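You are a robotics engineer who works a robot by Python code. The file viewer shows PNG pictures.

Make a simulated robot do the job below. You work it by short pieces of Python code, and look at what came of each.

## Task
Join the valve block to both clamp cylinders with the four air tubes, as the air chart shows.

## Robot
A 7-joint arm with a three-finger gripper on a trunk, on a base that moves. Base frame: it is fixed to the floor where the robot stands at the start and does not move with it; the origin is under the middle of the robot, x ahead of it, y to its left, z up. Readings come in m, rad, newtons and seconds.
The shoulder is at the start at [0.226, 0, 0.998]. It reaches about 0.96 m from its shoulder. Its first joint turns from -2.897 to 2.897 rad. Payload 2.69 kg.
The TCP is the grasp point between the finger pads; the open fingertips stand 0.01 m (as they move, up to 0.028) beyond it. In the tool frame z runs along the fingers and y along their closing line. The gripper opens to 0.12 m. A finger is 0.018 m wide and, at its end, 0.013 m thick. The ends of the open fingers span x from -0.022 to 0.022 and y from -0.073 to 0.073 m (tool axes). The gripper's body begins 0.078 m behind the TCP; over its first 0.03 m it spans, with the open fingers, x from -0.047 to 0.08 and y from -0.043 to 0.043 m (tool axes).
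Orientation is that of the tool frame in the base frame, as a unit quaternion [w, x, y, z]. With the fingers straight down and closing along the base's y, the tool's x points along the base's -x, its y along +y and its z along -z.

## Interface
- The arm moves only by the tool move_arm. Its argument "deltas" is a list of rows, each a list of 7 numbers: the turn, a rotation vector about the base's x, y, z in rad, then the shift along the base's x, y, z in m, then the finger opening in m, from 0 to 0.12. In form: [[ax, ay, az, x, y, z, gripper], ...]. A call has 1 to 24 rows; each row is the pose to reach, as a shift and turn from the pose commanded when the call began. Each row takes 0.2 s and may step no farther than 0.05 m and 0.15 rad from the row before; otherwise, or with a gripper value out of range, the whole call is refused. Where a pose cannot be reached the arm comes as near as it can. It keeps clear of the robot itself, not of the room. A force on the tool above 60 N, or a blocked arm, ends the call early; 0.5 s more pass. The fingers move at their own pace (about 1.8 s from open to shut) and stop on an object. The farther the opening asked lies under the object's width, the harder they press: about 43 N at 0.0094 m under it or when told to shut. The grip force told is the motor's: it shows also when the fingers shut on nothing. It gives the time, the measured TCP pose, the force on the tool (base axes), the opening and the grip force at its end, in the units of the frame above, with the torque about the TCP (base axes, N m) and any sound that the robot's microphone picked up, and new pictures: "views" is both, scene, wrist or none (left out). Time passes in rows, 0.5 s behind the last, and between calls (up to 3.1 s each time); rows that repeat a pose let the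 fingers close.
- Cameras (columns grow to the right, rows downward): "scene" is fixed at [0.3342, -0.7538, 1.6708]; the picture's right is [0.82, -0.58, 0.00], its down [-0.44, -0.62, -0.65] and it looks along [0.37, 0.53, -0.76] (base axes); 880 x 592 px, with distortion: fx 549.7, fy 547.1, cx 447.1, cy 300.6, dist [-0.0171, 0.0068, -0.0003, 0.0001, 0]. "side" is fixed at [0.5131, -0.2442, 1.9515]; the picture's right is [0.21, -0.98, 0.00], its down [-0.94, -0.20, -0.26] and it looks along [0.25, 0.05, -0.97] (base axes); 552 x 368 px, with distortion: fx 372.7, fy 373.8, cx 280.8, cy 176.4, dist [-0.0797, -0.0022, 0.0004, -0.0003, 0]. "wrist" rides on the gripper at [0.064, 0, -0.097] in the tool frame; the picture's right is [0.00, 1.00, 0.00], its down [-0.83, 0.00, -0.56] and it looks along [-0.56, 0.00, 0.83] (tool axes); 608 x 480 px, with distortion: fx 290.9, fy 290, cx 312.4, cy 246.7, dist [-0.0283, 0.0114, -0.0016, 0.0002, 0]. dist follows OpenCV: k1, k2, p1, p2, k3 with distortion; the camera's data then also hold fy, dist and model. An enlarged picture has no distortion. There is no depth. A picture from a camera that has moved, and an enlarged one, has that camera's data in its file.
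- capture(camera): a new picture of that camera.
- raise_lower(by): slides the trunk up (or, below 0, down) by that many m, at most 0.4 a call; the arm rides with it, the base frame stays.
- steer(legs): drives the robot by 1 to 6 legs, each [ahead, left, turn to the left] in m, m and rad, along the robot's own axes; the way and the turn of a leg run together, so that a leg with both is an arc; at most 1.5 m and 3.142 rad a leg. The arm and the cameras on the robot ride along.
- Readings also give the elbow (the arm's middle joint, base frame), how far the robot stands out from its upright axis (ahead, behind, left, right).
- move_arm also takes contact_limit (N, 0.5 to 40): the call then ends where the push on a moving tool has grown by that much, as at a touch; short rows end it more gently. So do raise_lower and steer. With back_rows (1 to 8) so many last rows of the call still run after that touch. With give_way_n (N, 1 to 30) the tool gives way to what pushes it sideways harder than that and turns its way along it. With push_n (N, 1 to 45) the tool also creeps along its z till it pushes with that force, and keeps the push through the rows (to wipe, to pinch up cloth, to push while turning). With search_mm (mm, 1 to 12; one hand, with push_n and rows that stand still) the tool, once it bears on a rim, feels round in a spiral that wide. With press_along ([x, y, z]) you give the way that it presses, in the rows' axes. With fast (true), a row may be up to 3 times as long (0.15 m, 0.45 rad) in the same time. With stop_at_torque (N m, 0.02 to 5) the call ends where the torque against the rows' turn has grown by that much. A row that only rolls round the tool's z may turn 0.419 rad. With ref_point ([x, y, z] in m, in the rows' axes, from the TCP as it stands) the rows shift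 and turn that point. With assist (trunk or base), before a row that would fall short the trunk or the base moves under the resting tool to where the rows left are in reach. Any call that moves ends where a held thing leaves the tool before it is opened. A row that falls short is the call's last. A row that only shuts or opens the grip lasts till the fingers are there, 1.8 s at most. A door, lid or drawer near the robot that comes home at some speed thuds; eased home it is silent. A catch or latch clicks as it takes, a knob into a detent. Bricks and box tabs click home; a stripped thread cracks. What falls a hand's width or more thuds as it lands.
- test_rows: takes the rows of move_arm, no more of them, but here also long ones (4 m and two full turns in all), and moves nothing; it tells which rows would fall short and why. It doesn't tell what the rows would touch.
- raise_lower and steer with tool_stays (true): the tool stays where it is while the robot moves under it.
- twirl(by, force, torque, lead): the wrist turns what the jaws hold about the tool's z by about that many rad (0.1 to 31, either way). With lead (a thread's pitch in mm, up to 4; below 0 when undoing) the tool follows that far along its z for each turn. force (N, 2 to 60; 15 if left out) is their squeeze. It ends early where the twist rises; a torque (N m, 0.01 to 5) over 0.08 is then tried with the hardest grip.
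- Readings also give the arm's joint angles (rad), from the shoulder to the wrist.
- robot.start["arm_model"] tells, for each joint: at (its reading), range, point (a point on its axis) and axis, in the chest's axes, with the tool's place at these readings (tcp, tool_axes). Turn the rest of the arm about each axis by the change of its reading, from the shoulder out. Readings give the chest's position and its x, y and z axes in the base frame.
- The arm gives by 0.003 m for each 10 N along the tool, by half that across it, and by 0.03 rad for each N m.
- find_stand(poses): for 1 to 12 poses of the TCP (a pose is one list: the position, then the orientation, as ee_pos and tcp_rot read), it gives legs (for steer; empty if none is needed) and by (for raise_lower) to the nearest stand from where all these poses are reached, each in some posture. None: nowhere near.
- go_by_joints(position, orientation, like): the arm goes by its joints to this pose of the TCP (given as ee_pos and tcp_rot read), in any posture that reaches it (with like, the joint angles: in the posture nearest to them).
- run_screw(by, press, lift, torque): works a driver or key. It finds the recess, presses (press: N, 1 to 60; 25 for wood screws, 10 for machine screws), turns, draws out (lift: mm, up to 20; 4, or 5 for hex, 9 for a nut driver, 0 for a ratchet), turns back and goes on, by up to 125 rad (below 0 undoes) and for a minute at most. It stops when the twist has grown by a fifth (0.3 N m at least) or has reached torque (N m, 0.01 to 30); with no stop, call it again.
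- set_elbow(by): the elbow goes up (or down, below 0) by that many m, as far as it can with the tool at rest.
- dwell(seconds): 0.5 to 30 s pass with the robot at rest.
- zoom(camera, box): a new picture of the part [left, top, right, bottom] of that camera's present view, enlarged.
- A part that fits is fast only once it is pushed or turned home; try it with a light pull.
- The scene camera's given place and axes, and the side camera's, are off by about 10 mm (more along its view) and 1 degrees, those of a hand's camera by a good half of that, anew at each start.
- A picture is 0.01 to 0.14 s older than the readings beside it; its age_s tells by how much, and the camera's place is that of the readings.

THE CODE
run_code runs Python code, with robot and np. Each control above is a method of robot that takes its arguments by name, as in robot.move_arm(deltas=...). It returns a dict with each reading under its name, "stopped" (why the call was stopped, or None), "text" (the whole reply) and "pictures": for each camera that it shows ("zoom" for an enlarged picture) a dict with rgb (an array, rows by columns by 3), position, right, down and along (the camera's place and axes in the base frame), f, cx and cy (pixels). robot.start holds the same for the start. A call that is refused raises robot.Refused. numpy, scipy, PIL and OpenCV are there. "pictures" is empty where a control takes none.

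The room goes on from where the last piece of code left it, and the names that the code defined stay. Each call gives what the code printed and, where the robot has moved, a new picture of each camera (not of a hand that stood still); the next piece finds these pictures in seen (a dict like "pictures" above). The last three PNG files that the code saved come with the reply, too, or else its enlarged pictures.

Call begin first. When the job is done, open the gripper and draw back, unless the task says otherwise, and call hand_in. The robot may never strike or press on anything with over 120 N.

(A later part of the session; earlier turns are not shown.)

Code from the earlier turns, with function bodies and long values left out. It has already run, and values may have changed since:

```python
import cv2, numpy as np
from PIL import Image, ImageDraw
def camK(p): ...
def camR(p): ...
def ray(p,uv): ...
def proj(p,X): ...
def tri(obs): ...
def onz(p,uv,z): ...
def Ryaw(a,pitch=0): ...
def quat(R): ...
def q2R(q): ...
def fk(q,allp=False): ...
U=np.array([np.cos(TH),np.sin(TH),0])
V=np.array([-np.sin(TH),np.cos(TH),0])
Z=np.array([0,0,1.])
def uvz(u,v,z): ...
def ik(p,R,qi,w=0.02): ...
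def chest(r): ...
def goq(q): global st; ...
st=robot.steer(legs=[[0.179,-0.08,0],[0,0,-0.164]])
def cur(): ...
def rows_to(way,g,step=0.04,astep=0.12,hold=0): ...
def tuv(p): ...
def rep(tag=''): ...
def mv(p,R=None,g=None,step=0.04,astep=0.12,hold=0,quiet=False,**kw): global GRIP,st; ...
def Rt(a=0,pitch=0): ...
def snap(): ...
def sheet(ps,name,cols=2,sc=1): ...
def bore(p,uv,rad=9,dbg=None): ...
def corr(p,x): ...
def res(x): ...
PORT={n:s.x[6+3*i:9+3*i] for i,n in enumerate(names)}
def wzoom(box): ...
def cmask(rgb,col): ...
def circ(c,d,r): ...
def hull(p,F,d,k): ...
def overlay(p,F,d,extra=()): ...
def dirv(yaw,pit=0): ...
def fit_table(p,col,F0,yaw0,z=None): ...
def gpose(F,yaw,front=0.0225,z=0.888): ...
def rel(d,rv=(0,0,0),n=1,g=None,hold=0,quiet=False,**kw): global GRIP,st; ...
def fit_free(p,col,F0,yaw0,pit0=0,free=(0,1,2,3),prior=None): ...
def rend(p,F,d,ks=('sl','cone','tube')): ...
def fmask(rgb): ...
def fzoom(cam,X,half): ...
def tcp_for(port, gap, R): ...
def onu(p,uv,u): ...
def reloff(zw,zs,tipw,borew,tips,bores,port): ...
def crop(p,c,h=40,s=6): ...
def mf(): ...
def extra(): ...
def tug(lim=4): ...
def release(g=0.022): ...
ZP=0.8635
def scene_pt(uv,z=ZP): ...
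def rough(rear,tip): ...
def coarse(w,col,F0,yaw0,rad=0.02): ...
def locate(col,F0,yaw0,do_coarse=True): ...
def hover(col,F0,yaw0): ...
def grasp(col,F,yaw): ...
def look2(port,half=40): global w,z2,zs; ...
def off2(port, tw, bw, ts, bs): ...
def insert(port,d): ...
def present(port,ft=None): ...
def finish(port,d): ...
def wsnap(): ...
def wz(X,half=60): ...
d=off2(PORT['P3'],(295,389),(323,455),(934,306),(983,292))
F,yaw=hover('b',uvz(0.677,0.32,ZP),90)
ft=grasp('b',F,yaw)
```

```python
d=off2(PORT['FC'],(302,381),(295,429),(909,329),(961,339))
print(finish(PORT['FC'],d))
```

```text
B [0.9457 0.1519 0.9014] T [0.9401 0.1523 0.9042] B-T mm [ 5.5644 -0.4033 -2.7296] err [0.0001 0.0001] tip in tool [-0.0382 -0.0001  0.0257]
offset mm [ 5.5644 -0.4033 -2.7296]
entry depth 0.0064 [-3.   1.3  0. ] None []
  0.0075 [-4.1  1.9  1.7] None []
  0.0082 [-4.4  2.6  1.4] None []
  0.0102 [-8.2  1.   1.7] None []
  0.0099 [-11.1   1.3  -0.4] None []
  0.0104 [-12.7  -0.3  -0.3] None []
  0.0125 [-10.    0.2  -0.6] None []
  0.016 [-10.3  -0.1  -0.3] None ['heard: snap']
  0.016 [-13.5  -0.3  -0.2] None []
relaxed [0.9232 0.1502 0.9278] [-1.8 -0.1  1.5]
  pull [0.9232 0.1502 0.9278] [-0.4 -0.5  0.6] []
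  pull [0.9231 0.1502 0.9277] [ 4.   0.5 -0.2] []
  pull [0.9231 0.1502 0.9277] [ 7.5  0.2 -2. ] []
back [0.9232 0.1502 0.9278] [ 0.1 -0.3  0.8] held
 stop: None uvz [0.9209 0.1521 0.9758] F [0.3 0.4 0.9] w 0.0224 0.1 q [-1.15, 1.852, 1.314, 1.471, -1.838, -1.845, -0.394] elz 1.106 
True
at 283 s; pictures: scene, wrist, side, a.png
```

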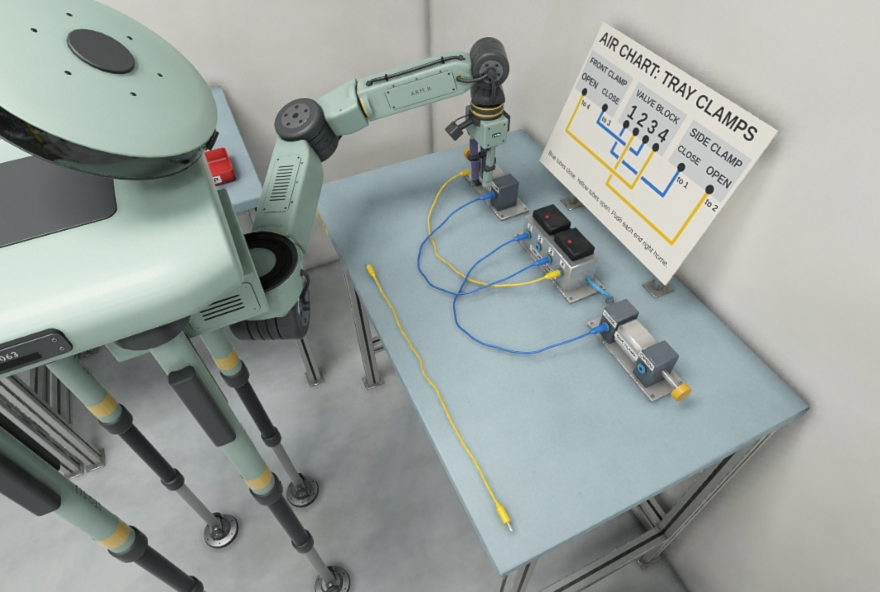

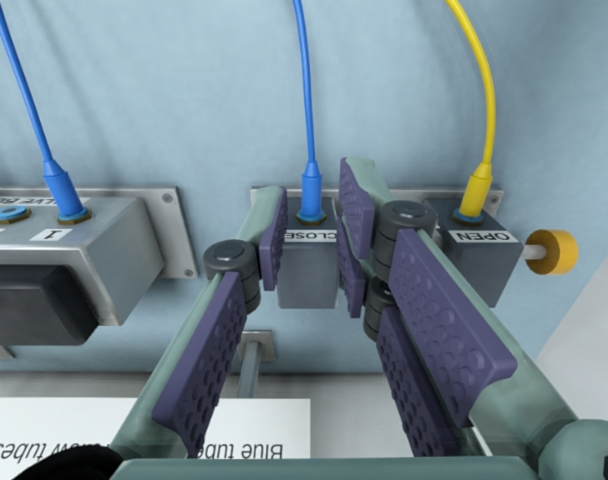

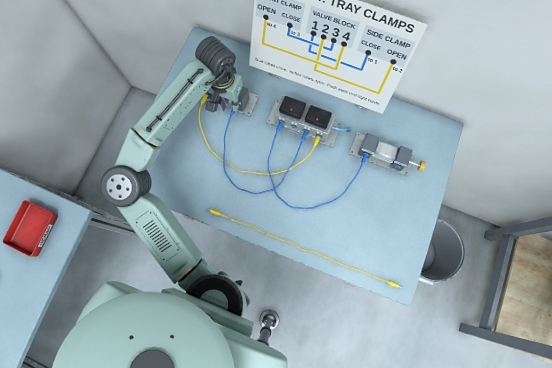

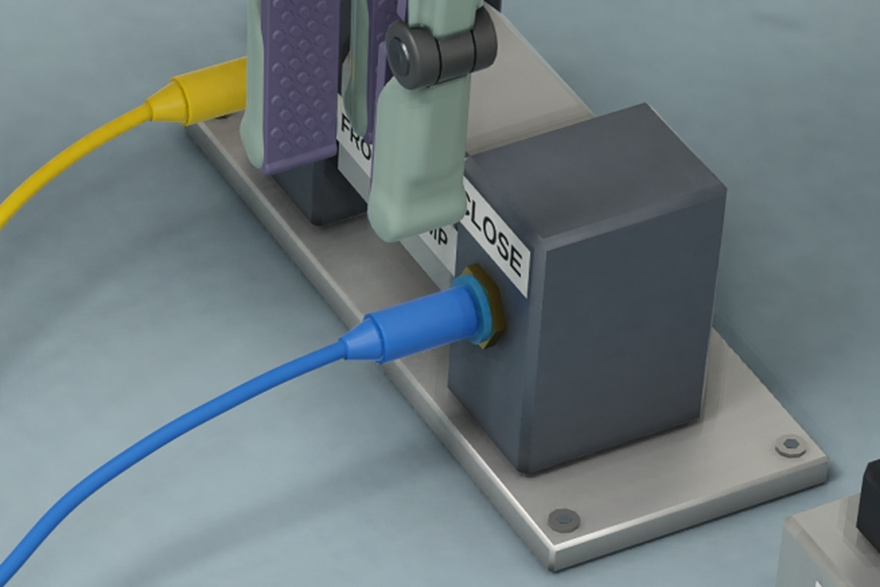

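```python
F0,yaw0=rough((374,278),(367,263));print(tuv(F0),yaw0)
mv(uvz(0.82,0.14,0.99),Rt(20))
mv(uvz(0.68,0.10,0.97),Rt(85))
P,R=gpose(F0+0.005*V,90,z=0.888)
print(robot.test_rows(deltas=rows_to([(P+0.04*Z,R),(P,R)],0.028))['text'])
```

```text
[0.6313 0.0886 0.8635] 87.89593152511284
 stop: None uvz [0.818  0.1376 0.9914] F [0.3 0.1 0.5] w 0.0224 0.1 q [-1.421, 1.888, 1.203, 1.838, -1.976, -1.82, -0.874] elz 1.1238 
 stop: None uvz [0.6795 0.1018 0.9694] F [-0.1 -0.7 -0.3] w 0.0224 0.0 q [-1.806, 1.932, 1.059, 2.276, -2.185, -1.686, -2.087] elz 1.1405 
every row is in reach
at 287 s; pictures: scene, wrist, side
```

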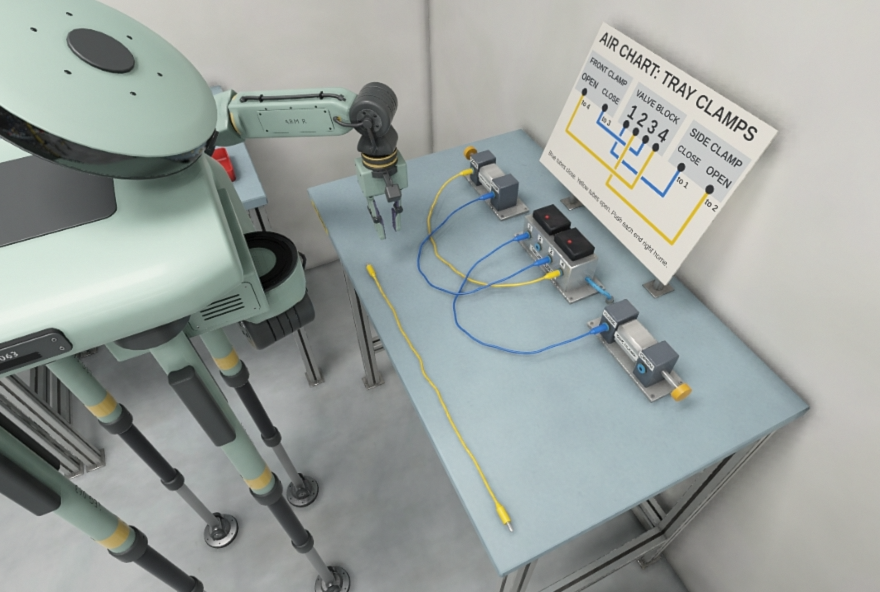

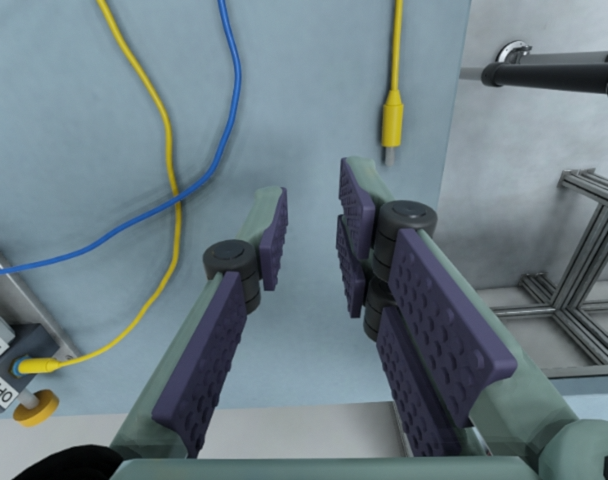

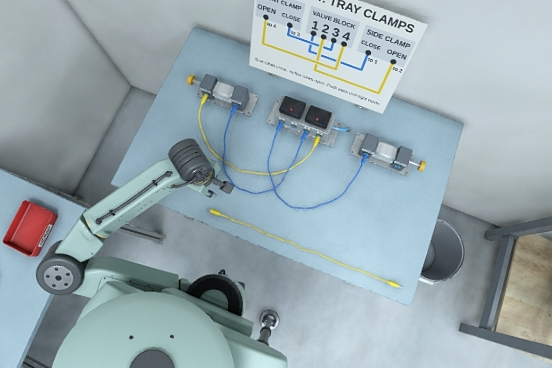

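```python
F,yaw=hover('y',F0+0.006*V-0.004*U,90)
if not st['stopped']: ft=grasp('y',F,yaw)
```

```text
stop: None uvz [0.6278 0.0733 0.9344] F [0.2 0.1 0.2] w 0.0402 0.1 q [-1.93, 1.892, 1.002, 2.503, -2.206, -1.62, -2.251] elz 1.1308 
plug [0.6294 0.0959 0.8635] 89.6 in tool [-0.0224 -0.0011  0.071 ]
 stop: None uvz [0.6283 0.0721 0.9063] F [ 0.3  0.9 -0.4] w 0.0285 0.0 q [-1.908, 1.874, 1.094, 2.536, -2.135, -1.58, -2.262] elz 1.1225 
plug [0.6271 0.0961 0.8635] 89.7 in tool [-0.0241  0.0011  0.0428]
 stop: None uvz [0.6289 0.0736 0.89  ] F [ 0.   0.5 -0.5] w 0.0285 0.1 q [-1.908, 1.857, 1.147, 2.56, -2.079, -1.552, -2.272] elz 1.115 
plug [0.6265 0.096  0.8635] 89.7 in tool [-0.0224  0.0025  0.0265]
adjust
plug [0.6286 0.0952 0.8635] 89.8 in tool [-0.0211  0.0016  0.0251]
 stop: None uvz [0.6285 0.0741 0.8886] F [-0.2 -0.   0.6] w 0.0122 42.7 q [-1.911, 1.855, 1.147, 2.562, -2.077, -1.552, -2.271] elz 1.115 
 stop: None uvz [0.6288 0.0738 0.9178] F [ 0.7 -0.9 -0.8] w 0.0122 43.3 q [-1.922, 1.885, 1.056, 2.517, -2.166, -1.595, -2.25] elz 1.1271 
in hand [-0.0223  0.0005  0.0262] [-1.     -0.0026 -0.0013]
at 296 s; pictures: scene, wrist, side, a.png, b.png
```

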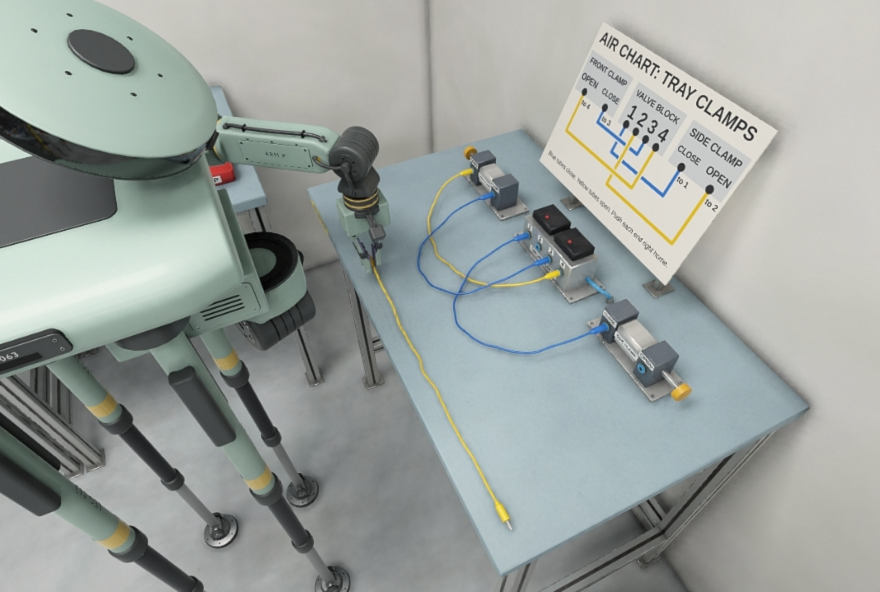

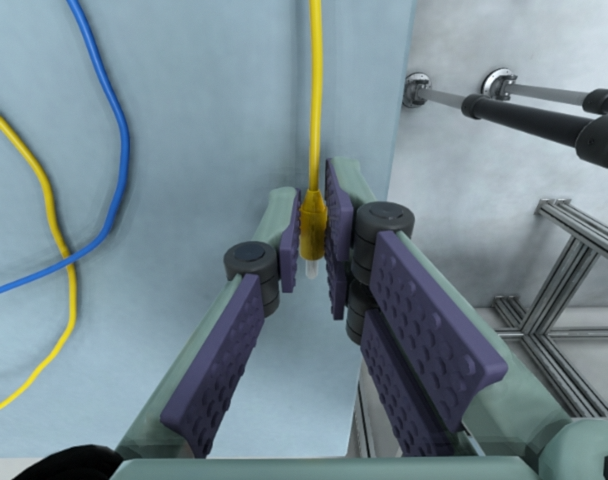

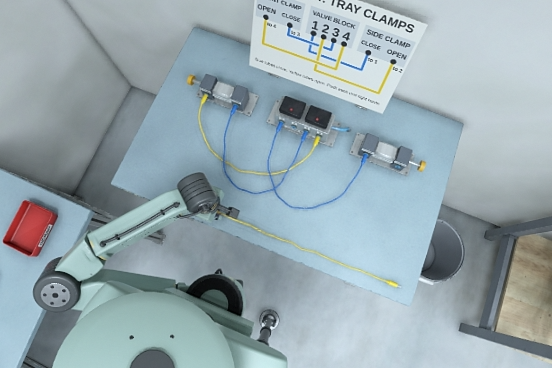

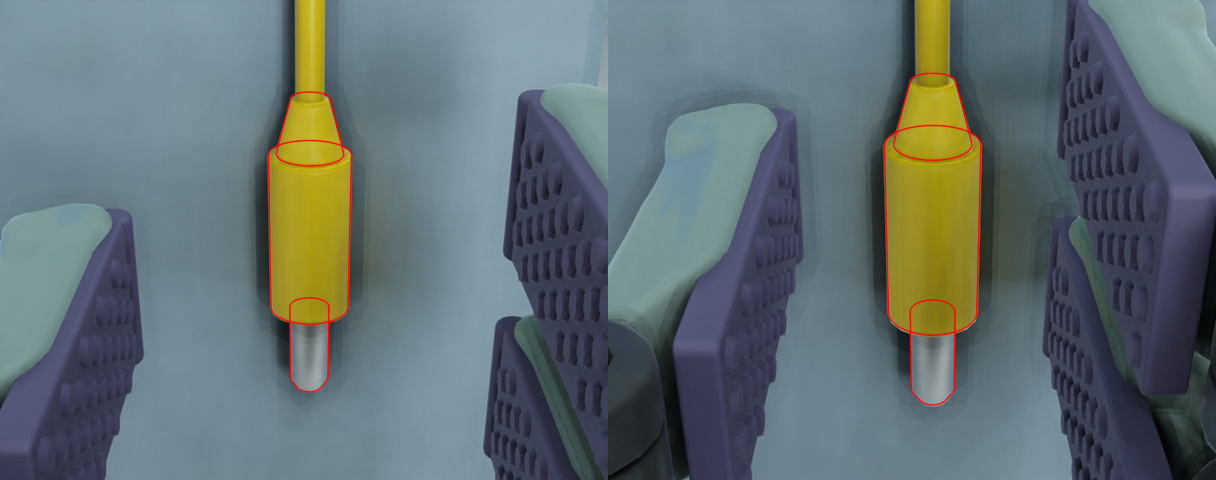

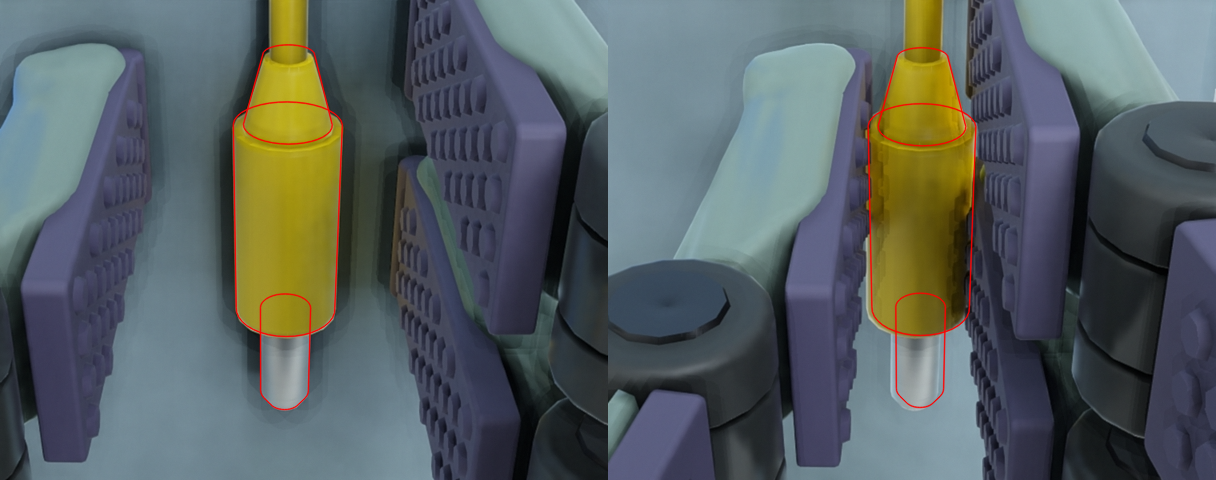

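```python
mv(uvz(0.66,0.07,0.965),Rt(85),step=0.015,astep=0.08)
mv(uvz(0.78,0.035,0.99),Rt(55),step=0.015,astep=0.08)
mv(uvz(0.86,-0.015,0.985),Rt(20),step=0.015,astep=0.08)
mv(uvz(0.892,-0.04,0.965),Rt(0),step=0.015,astep=0.08,hold=2)
```

```text
stop: None uvz [0.6597 0.07   0.9651] F [ 0.7 -0.1  0.2] w 0.0122 43.5 q [-1.81, 1.944, 1.0, 2.37, -2.238, -1.662, -2.185] elz 1.1468 
 stop: None uvz [0.7793 0.0379 0.9901] F [0.1 0.6 0.5] w 0.0122 43.0 q [-1.361, 1.915, 1.121, 2.049, -2.093, -1.777, -1.78] elz 1.1341 
 stop: None uvz [ 0.8645 -0.0169  0.9865] F [-0.4 -0.3 -0.4] w 0.0122 43.0 q [-1.038, 1.864, 1.204, 1.822, -1.958, -1.834, -1.236] elz 1.114 
 stop: None uvz [ 0.8882 -0.0391  0.9635] F [-0.  -0.4  0.5] w 0.0122 42.9 q [-0.955, 1.869, 1.286, 1.77, -1.927, -1.78, -0.89] elz 1.1128
at 303 s; pictures: scene, wrist, side
```

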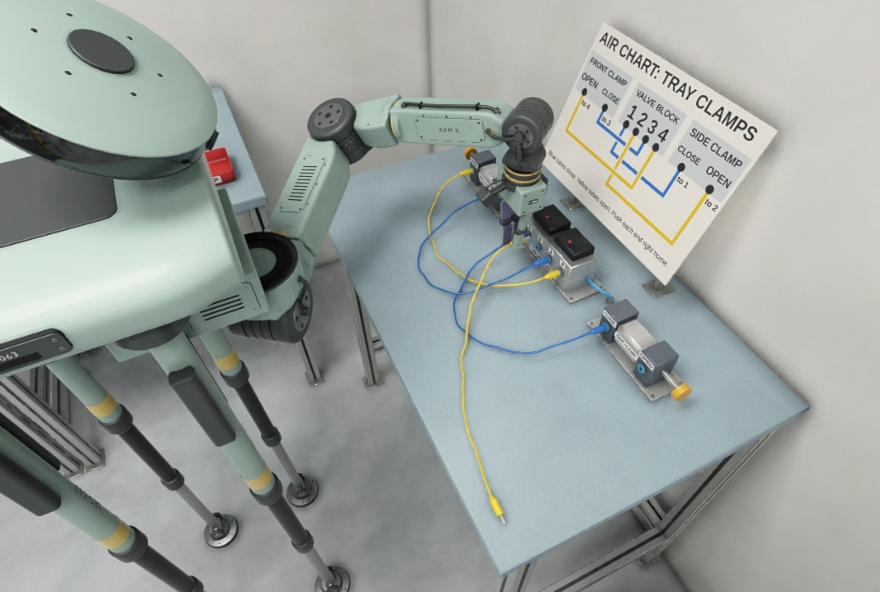

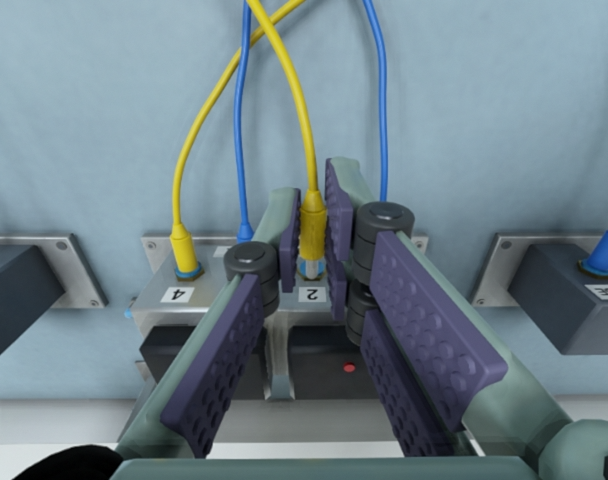

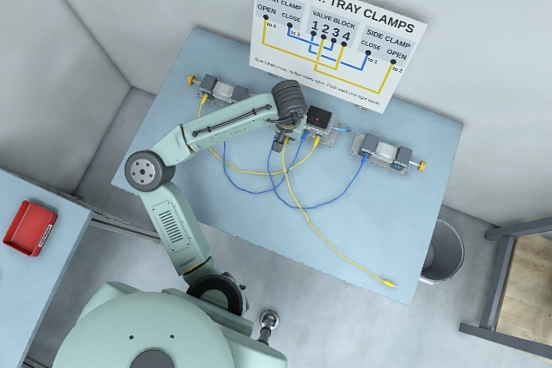

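```python
mv(tcp_for(PORT['P2'],0.012,Rt(0)),Rt(0),step=0.003,hold=1,contact_limit=5)
mv(tcp_for(PORT['P2'],0.005,Rt(0)),Rt(0),step=0.003,hold=2,contact_limit=5)
look2(PORT['P2'])
```

```text
stop: None uvz [ 0.896  -0.0411  0.9266] F [ 0.6 -0.2 -1.1] w 0.0122 42.8 q [-0.948, 1.826, 1.346, 1.794, -1.873, -1.73, -0.895] elz 1.0977 
 stop: None uvz [ 0.9011 -0.0401  0.9312] F [ 0.3 -0.4 -1.1] w 0.0122 42.5 q [-0.941, 1.826, 1.344, 1.777, -1.866, -1.73, -0.885] elz 1.0974
at 308 s; pictures: scene, wrist, side, a.png
```

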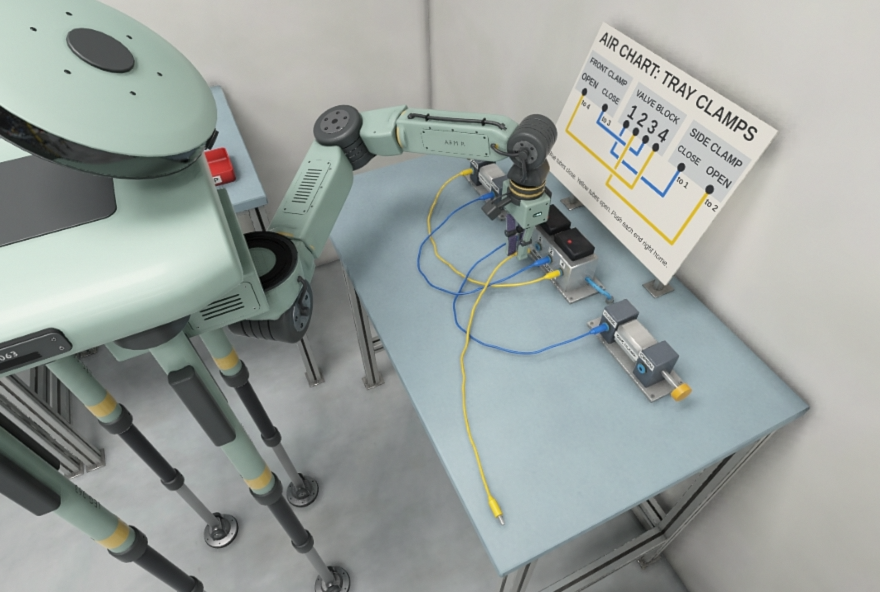

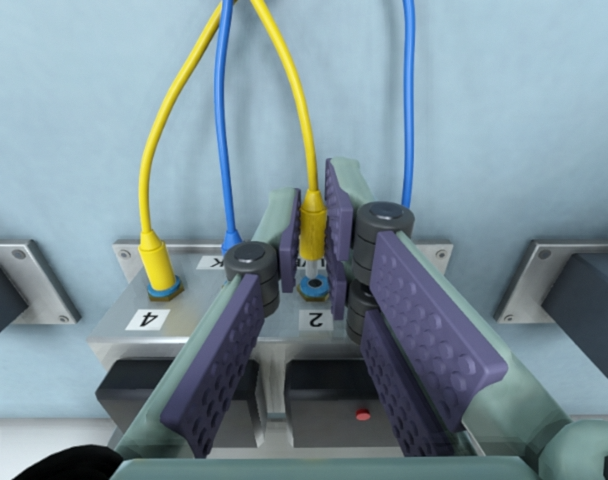

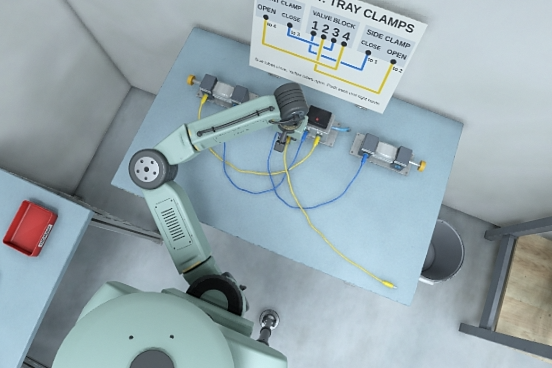

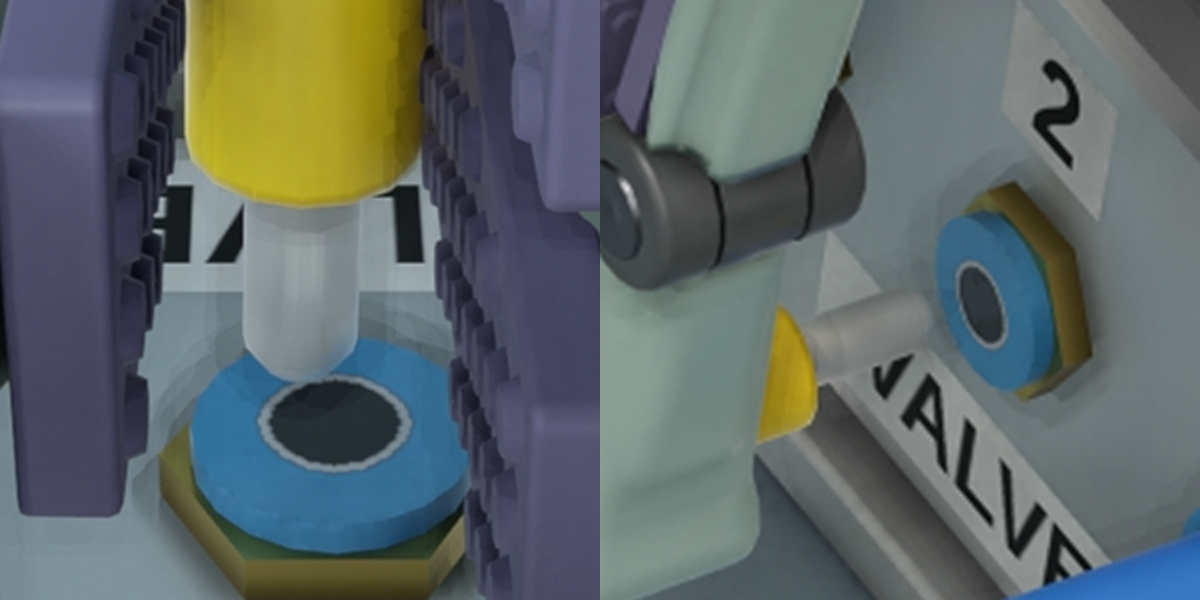

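```python
d=off2(PORT['P2'],(300,360),(335,422),(927,315),(981,304))
print(finish(PORT['P2'],d))
```

```text
B [ 0.9442 -0.0384  0.9034] T [ 0.9372 -0.0403  0.9066] B-T mm [ 6.9385  1.9011 -3.1839] err [0. 0.] tip in tool [-0.036  -0.0002  0.0247]
offset mm [ 6.9385  1.9011 -3.1839]
Traceback (most recent call last):
  File "code44", line 3, in <module>
    print(finish(PORT['P2'],d))
          ~~~~~~^^^^^^^^^^^^^^
  File "code30", line 3, in finish
    ok=insert(port,d)
  File "code27", line 4, in insert
    assert abs(d[1])<0.003 and abs(d[2])<0.003
           ^^^^^^^^^^^^^^^^^^^^^^^^^^^^^^^^^^^
AssertionError
at 308 s; pictures: none, as the robot has not moved
```

```python
rel(0.002*U+d[1]*V+d[2]*Z,n=3,hold=2,contact_limit=5)
look2(PORT['P2'])
```

```text
stop: None uvz [ 0.9036 -0.038   0.9281] F [ 0.3 -0.1 -1.2] w 0.0122 42.7 q [-0.942, 1.82, 1.347, 1.772, -1.859, -1.728, -0.876] elz 1.0958
at 309 s; pictures: scene, wrist, side, a.png
```

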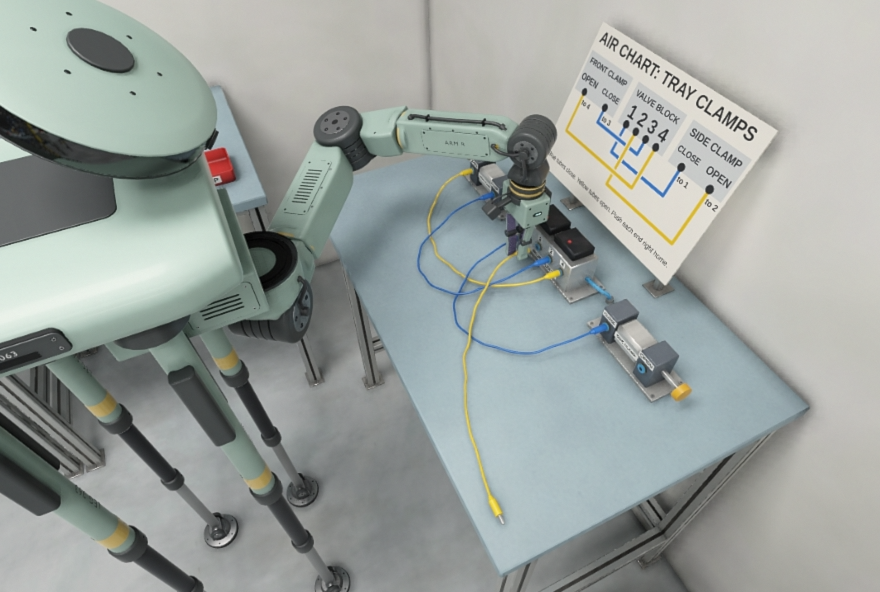

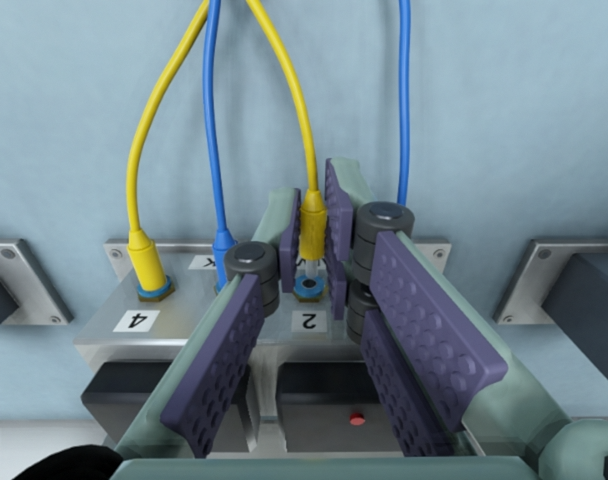

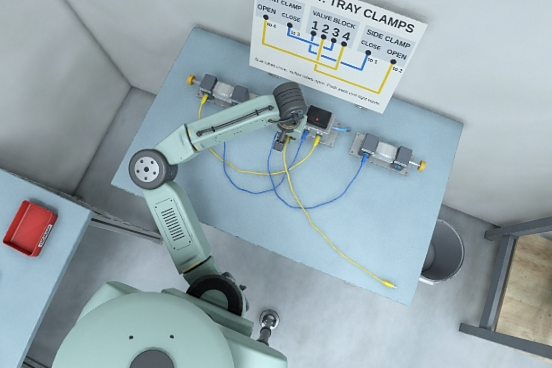

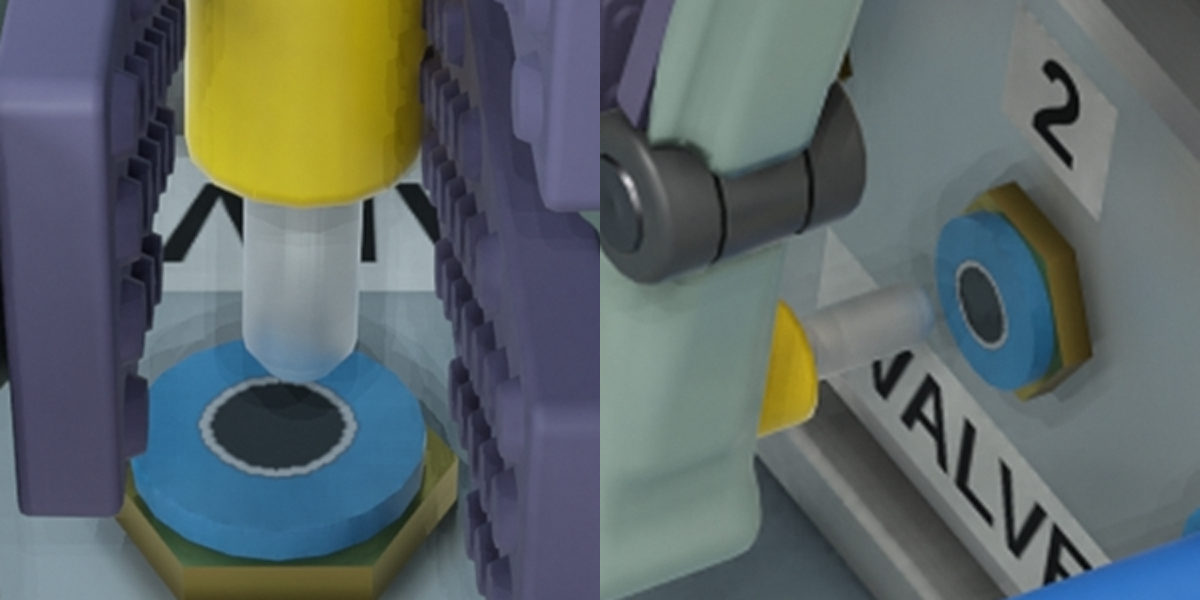

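```python
d=off2(PORT['P2'],(300,360),(278,426),(928,308),(981,304))
print(finish(PORT['P2'],d))
```

```text
B [ 0.9442 -0.0395  0.9036] T [ 0.9395 -0.0383  0.9039] B-T mm [ 4.6631 -1.2035 -0.3085] err [0.0001 0.0001] tip in tool [-0.0358 -0.0002  0.0243]
offset mm [ 4.6631 -1.2035 -0.3085]
entry depth 0.0055 [-3.5  0.3 -0.5] None []
  0.0078 [-3.2  1.1 -0.2] None []
  0.0082 [-5.7  0.6 -1.9] None []
  0.0091 [-8.4  1.6 -2.2] None []
  0.0096 [-10.6   0.1  -0.3] None []
  0.0114 [-13.8   0.9  -0.2] None []
  0.0136 [-9.6  0.9 -0.4] None ['heard: snap']
  0.0155 [-11.7   0.9  -0.3] None []
relaxed [ 0.9235 -0.0397  0.9267] [-0.3 -0.2 -0.6]
  pull [ 0.9234 -0.0396  0.9265] [ 5.1 -1.3 -0.9] []
back [ 0.9235 -0.0396  0.9266] [ 2.9 -1.2 -0.2] held
 stop: None uvz [ 0.9188 -0.0387  0.977 ] F [ 0.1 -0.2  0.6] w 0.0218 0.1 q [-0.894, 1.89, 1.304, 1.641, -1.913, -1.792, -0.826] elz 1.1195 
True
at 325 s; pictures: scene, wrist, side, a.png
```

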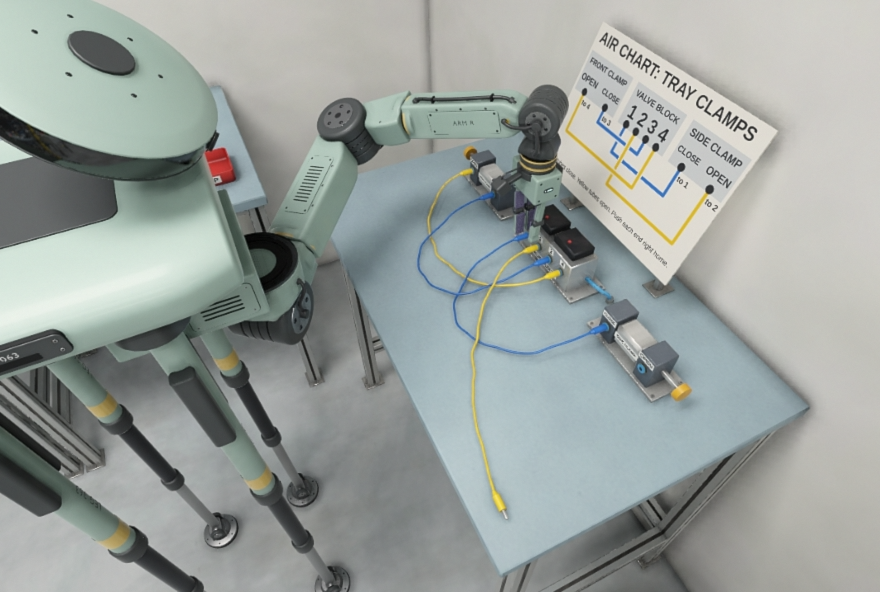

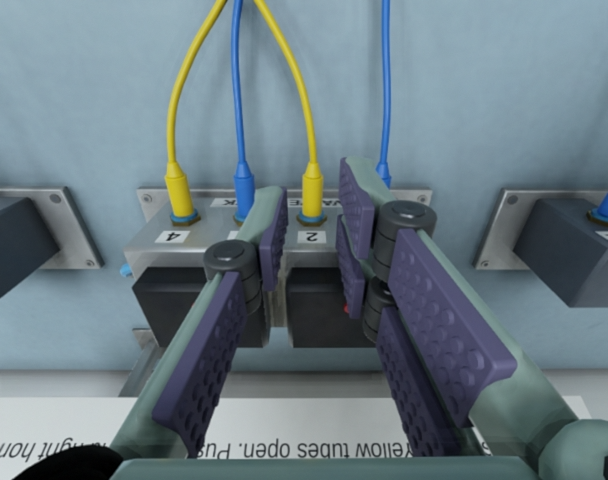

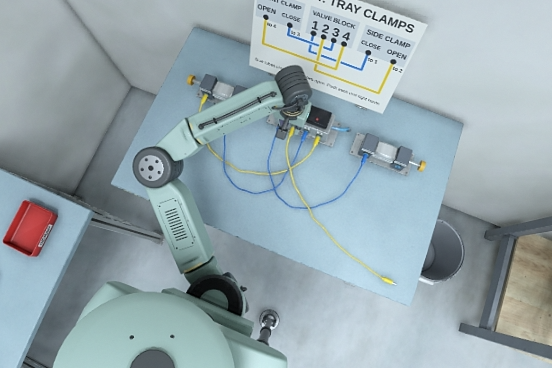

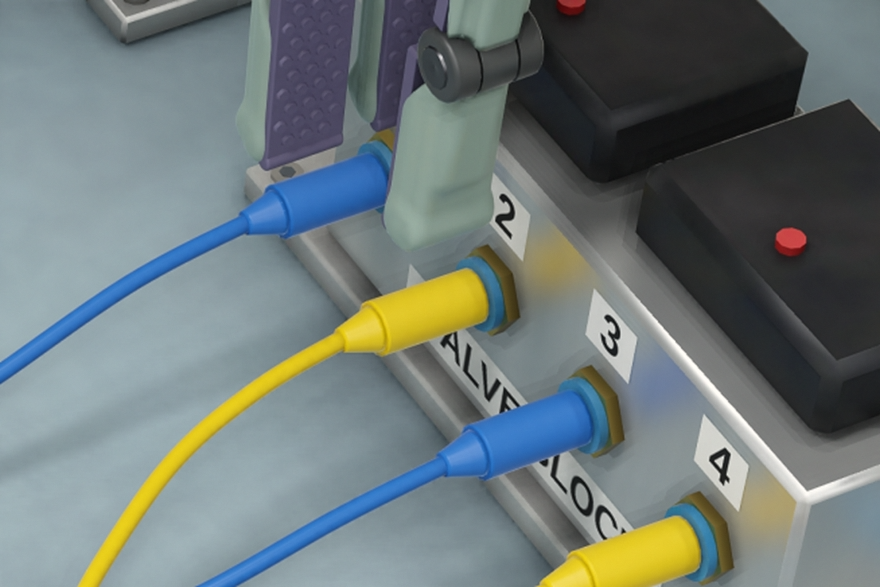

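```python
F0,yaw0=rough((494,491),(507,519));print(tuv(F0),yaw0)
mv(uvz(0.85,-0.08,1.0),Rt(-10))
mv(uvz(0.66,-0.40,0.97),Rt(-90))
F,yaw=hover('y',F0-0.005*U-0.004*V,yaw0)
```

```text
[ 0.6382 -0.4619  0.8635] -93.4754581066548
 stop: None uvz [ 0.8496 -0.08    0.9997] F [-0.1 -0.3 -0.2] w 0.0218 0.0 q [-0.929, 1.911, 1.189, 1.84, -2.016, -1.822, -0.864] elz 1.1299 
 stop: None uvz [ 0.6623 -0.4003  0.9709] F [-0.4 -0.3 -0.3] w 0.0218 0.0 q [-0.059, 1.915, 1.253, 1.899, -2.007, -1.744, -0.354] elz 1.131 
 stop: None uvz [ 0.6349 -0.4426  0.936 ] F [ 0.3 -0.  -0.1] w 0.0398 0.1 q [0.077, 1.895, 1.349, 1.874, -1.948, -1.682, -0.372] elz 1.1213 
plug [ 0.6292 -0.464   0.8635] -93.8 in tool [-0.0221 -0.0046  0.0724]
 stop: None uvz [ 0.6297 -0.4424  0.9037] F [-0.6 -1.3  0.6] w 0.0283 0.0 q [0.068, 1.866, 1.393, 1.927, -1.909, -1.625, -0.394] elz 1.1062 
plug [ 0.6292 -0.4645  0.8635] -94.2 in tool [-0.0219  0.001   0.0403]
at 331 s; pictures: scene, wrist, side, a.png
```

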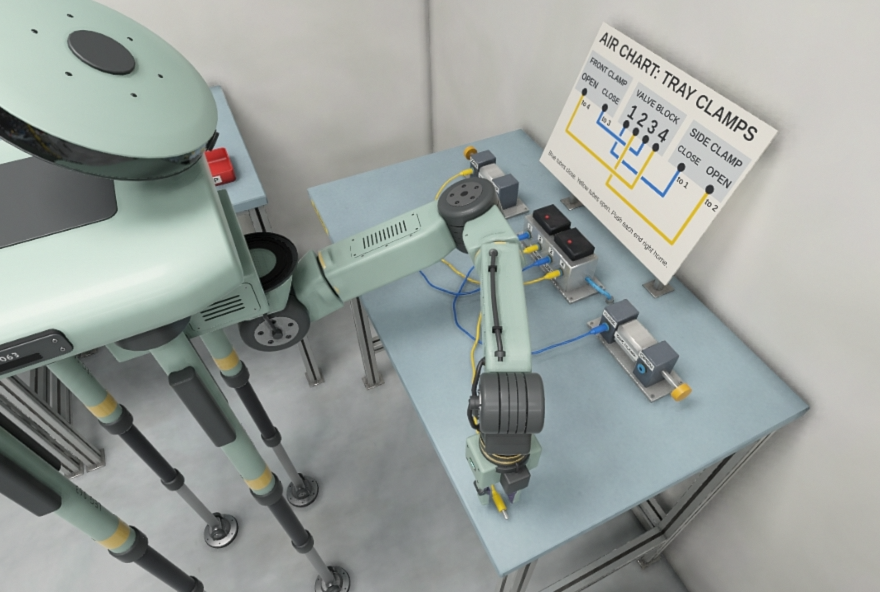

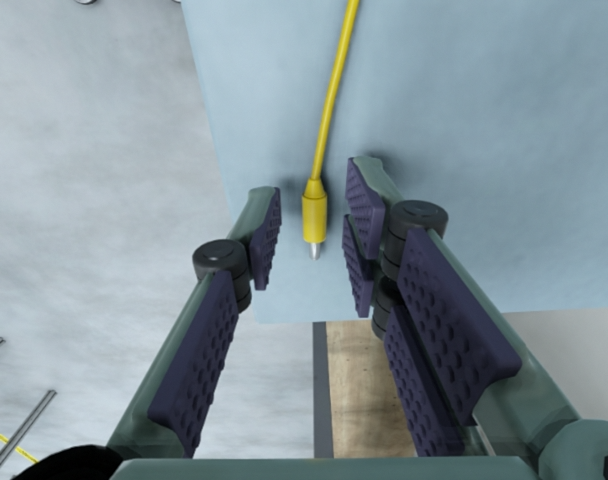

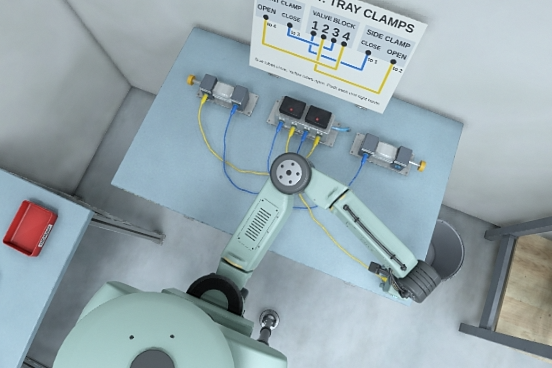

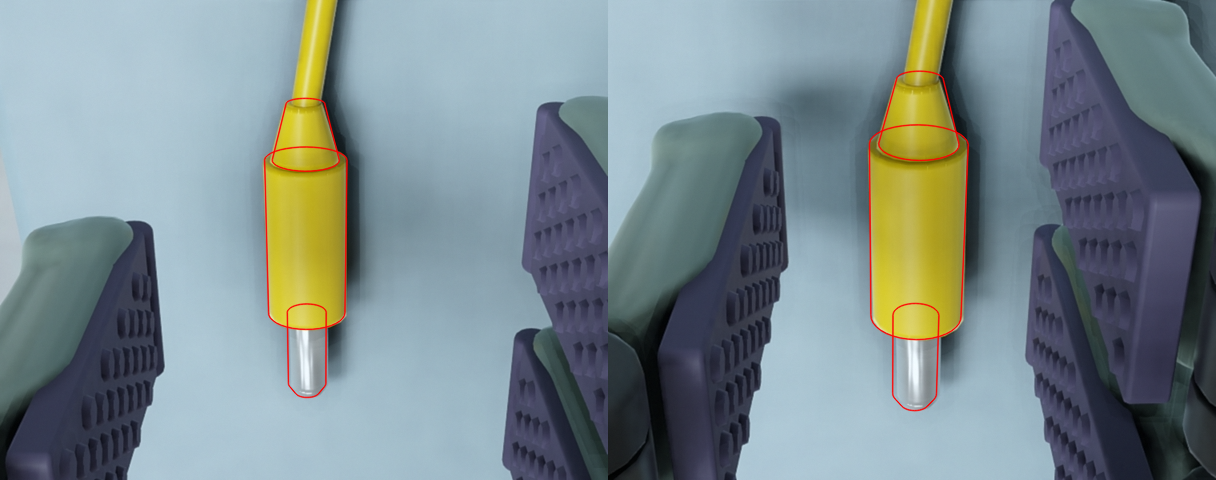

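```python
ft=grasp('y',F,yaw)
if abs(st['width']-0.012)<0.0015:
    mv(uvz(0.68,-0.425,0.945),Rt(-75),step=0.02,astep=0.08)
    mv(uvz(0.80,-0.39,0.95),Rt(-30),step=0.02,astep=0.08)
    present(PORT['SO'],ft)
    zd=fzoom('side',PORT['SO']-0.01*U,25);Image.fromarray(zd['rgb']).save('c.png')
```

```text
stop: stopped in row 10: the force on the tool changed by as much as was asked; the commanded pose now lies on the row's line, as far along as the tool got uvz [ 0.6306 -0.4403  0.8885] F [0.2 0.5 0.4] w 0.0283 0.0 q [0.065, 1.841, 1.415, 1.944, -1.88, -1.609, -0.391] elz 1.1008 
plug [ 0.6288 -0.4631  0.8635] -93.9 in tool [-0.0228 -0.0002  0.025 ]
 stop: None uvz [ 0.6306 -0.4403  0.8885] F [ 0.2 -0.2 -0.2] w 0.0118 43.0 q [0.065, 1.841, 1.415, 1.944, -1.88, -1.609, -0.391] elz 1.1008 
 stop: None uvz [ 0.6312 -0.442   0.9184] F [ 0.3 -0.1 -0.1] w 0.0118 42.9 q [0.072, 1.869, 1.361, 1.909, -1.923, -1.656, -0.382] elz 1.1104 
in hand [-0.0249 -0.0003  0.0278] [-0.9994 -0.0354  0.0032]
 stop: None uvz [ 0.6801 -0.4259  0.9463] F [ 0.3 -0.6  0.5] w 0.0118 42.4 q [-0.016, 1.922, 1.349, 1.829, -1.97, -1.684, -0.562] elz 1.126 
 stop: None uvz [ 0.8014 -0.3869  0.948 ] F [ 0.6  0.1 -0.6] w 0.0118 42.3 q [-0.15, 1.96, 1.447, 1.637, -1.967, -1.662, -1.004] elz 1.1404 
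 stop: None uvz [ 0.8891 -0.373   0.9472] F [-0.1  0.2  0.1] w 0.0118 43.3 q [-0.126, 1.918, 1.494, 1.388, -1.897, -1.702, -1.299] elz 1.1256 
 stop: None uvz [ 0.8929 -0.3716  0.9271] F [ 0.  -1.4 -1.1] w 0.0118 43.0 q [-0.127, 1.899, 1.525, 1.389, -1.888, -1.674, -1.285] elz 1.1156 
 stop: None uvz [ 0.9045 -0.3695  0.9275] F [-0.  -0.4  0.7] w 0.0118 43.1 q [-0.117, 1.894, 1.529, 1.349, -1.878, -1.682, -1.257] elz 1.1114
at 346 s; pictures: scene, wrist, side, b.png, a.png, c.png
```

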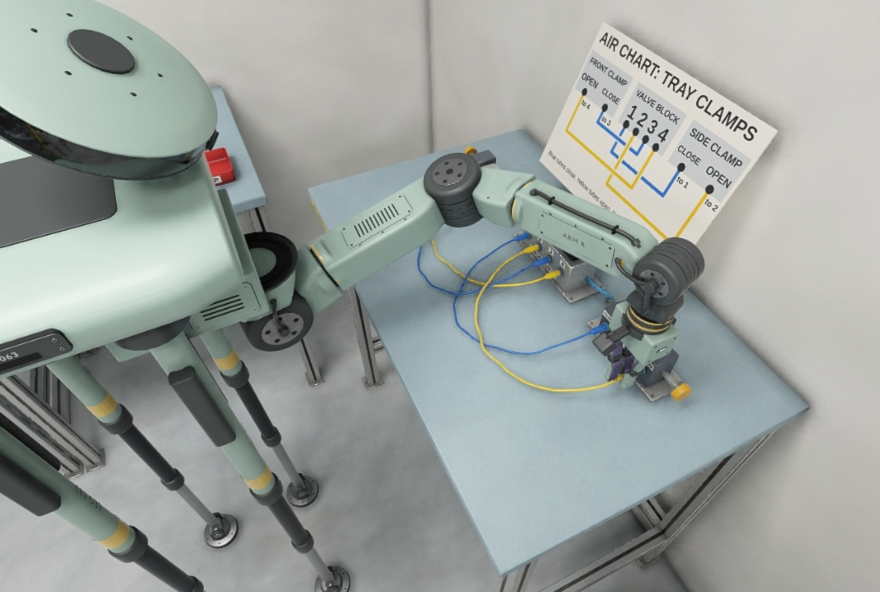

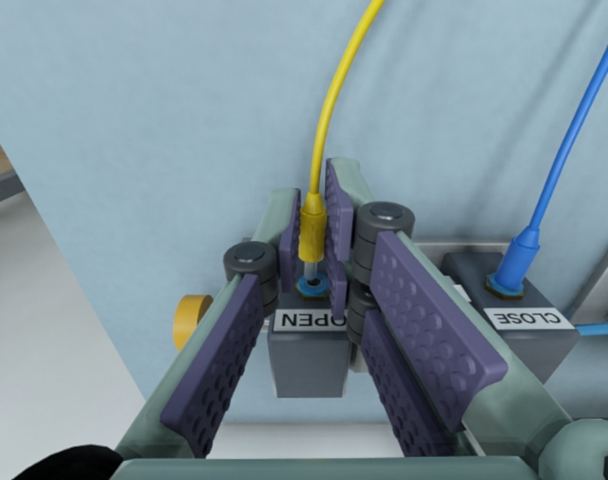

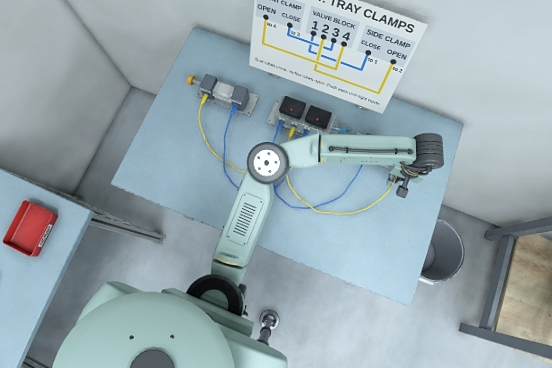

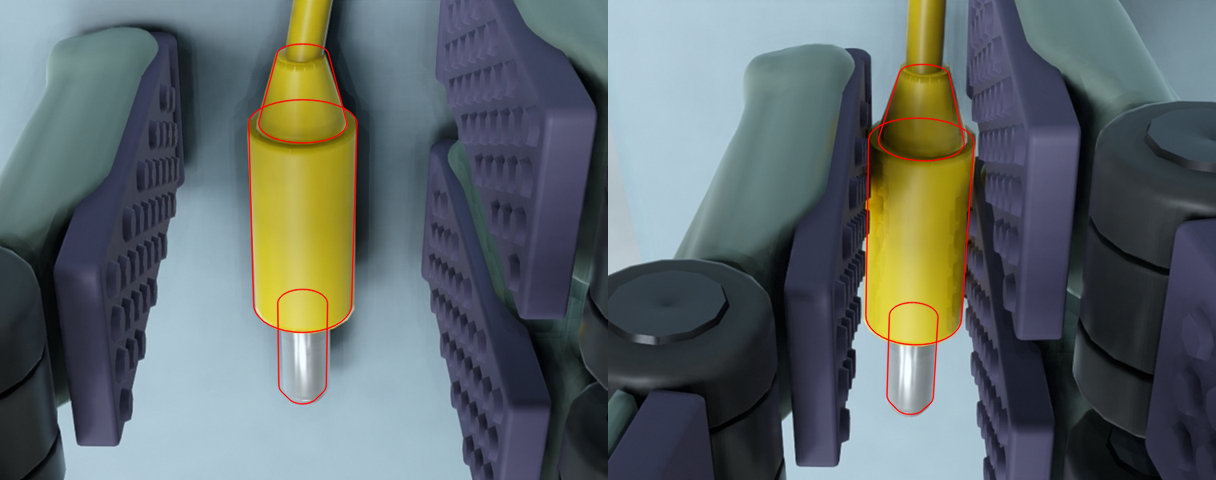

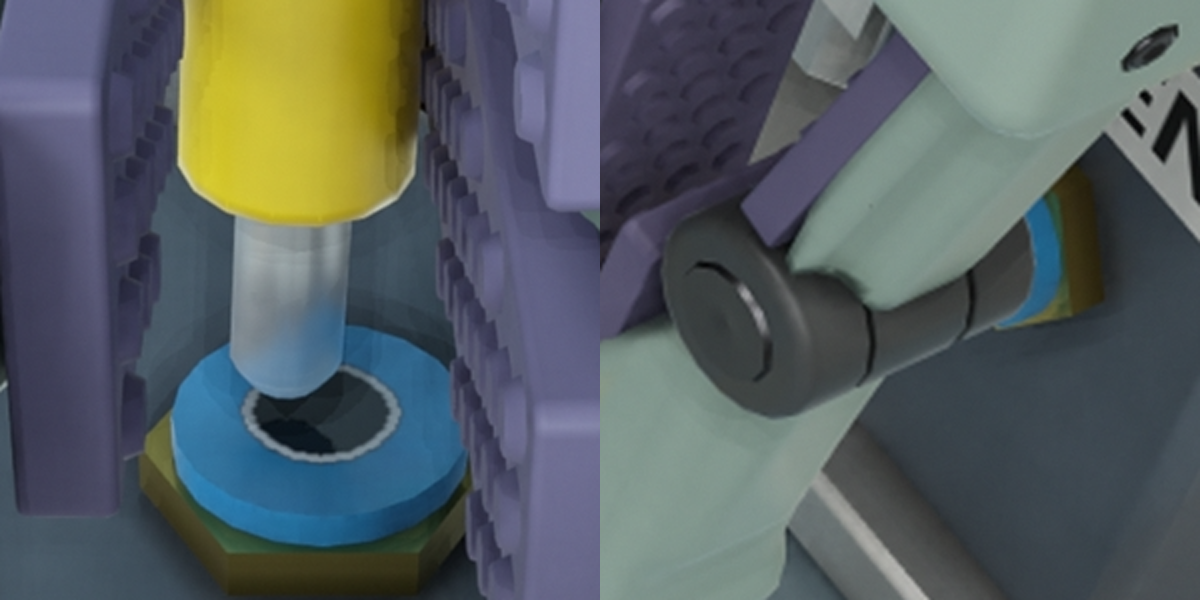

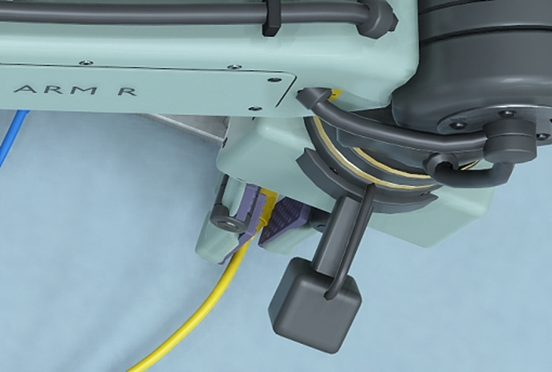

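```python
print(tuv(-cur()[1][:,0]))
rel(0.0009*V-0.001*U,rv=[0,0,np.radians(1.5)],n=2,hold=2,contact_limit=5)
look2(PORT['SO']);print(tuv(-cur()[1][:,0]))
```

```text
[ 1.      0.0039 -0.002 ]
 stop: None uvz [ 0.9037 -0.3691  0.9274] F [-0.5 -0.6 -0.5] w 0.0118 42.4 q [-0.122, 1.894, 1.527, 1.358, -1.88, -1.681, -1.278] elz 1.1106 
[ 0.9998  0.0219 -0.0021]
at 347 s; pictures: scene, wrist, side, a.png
```

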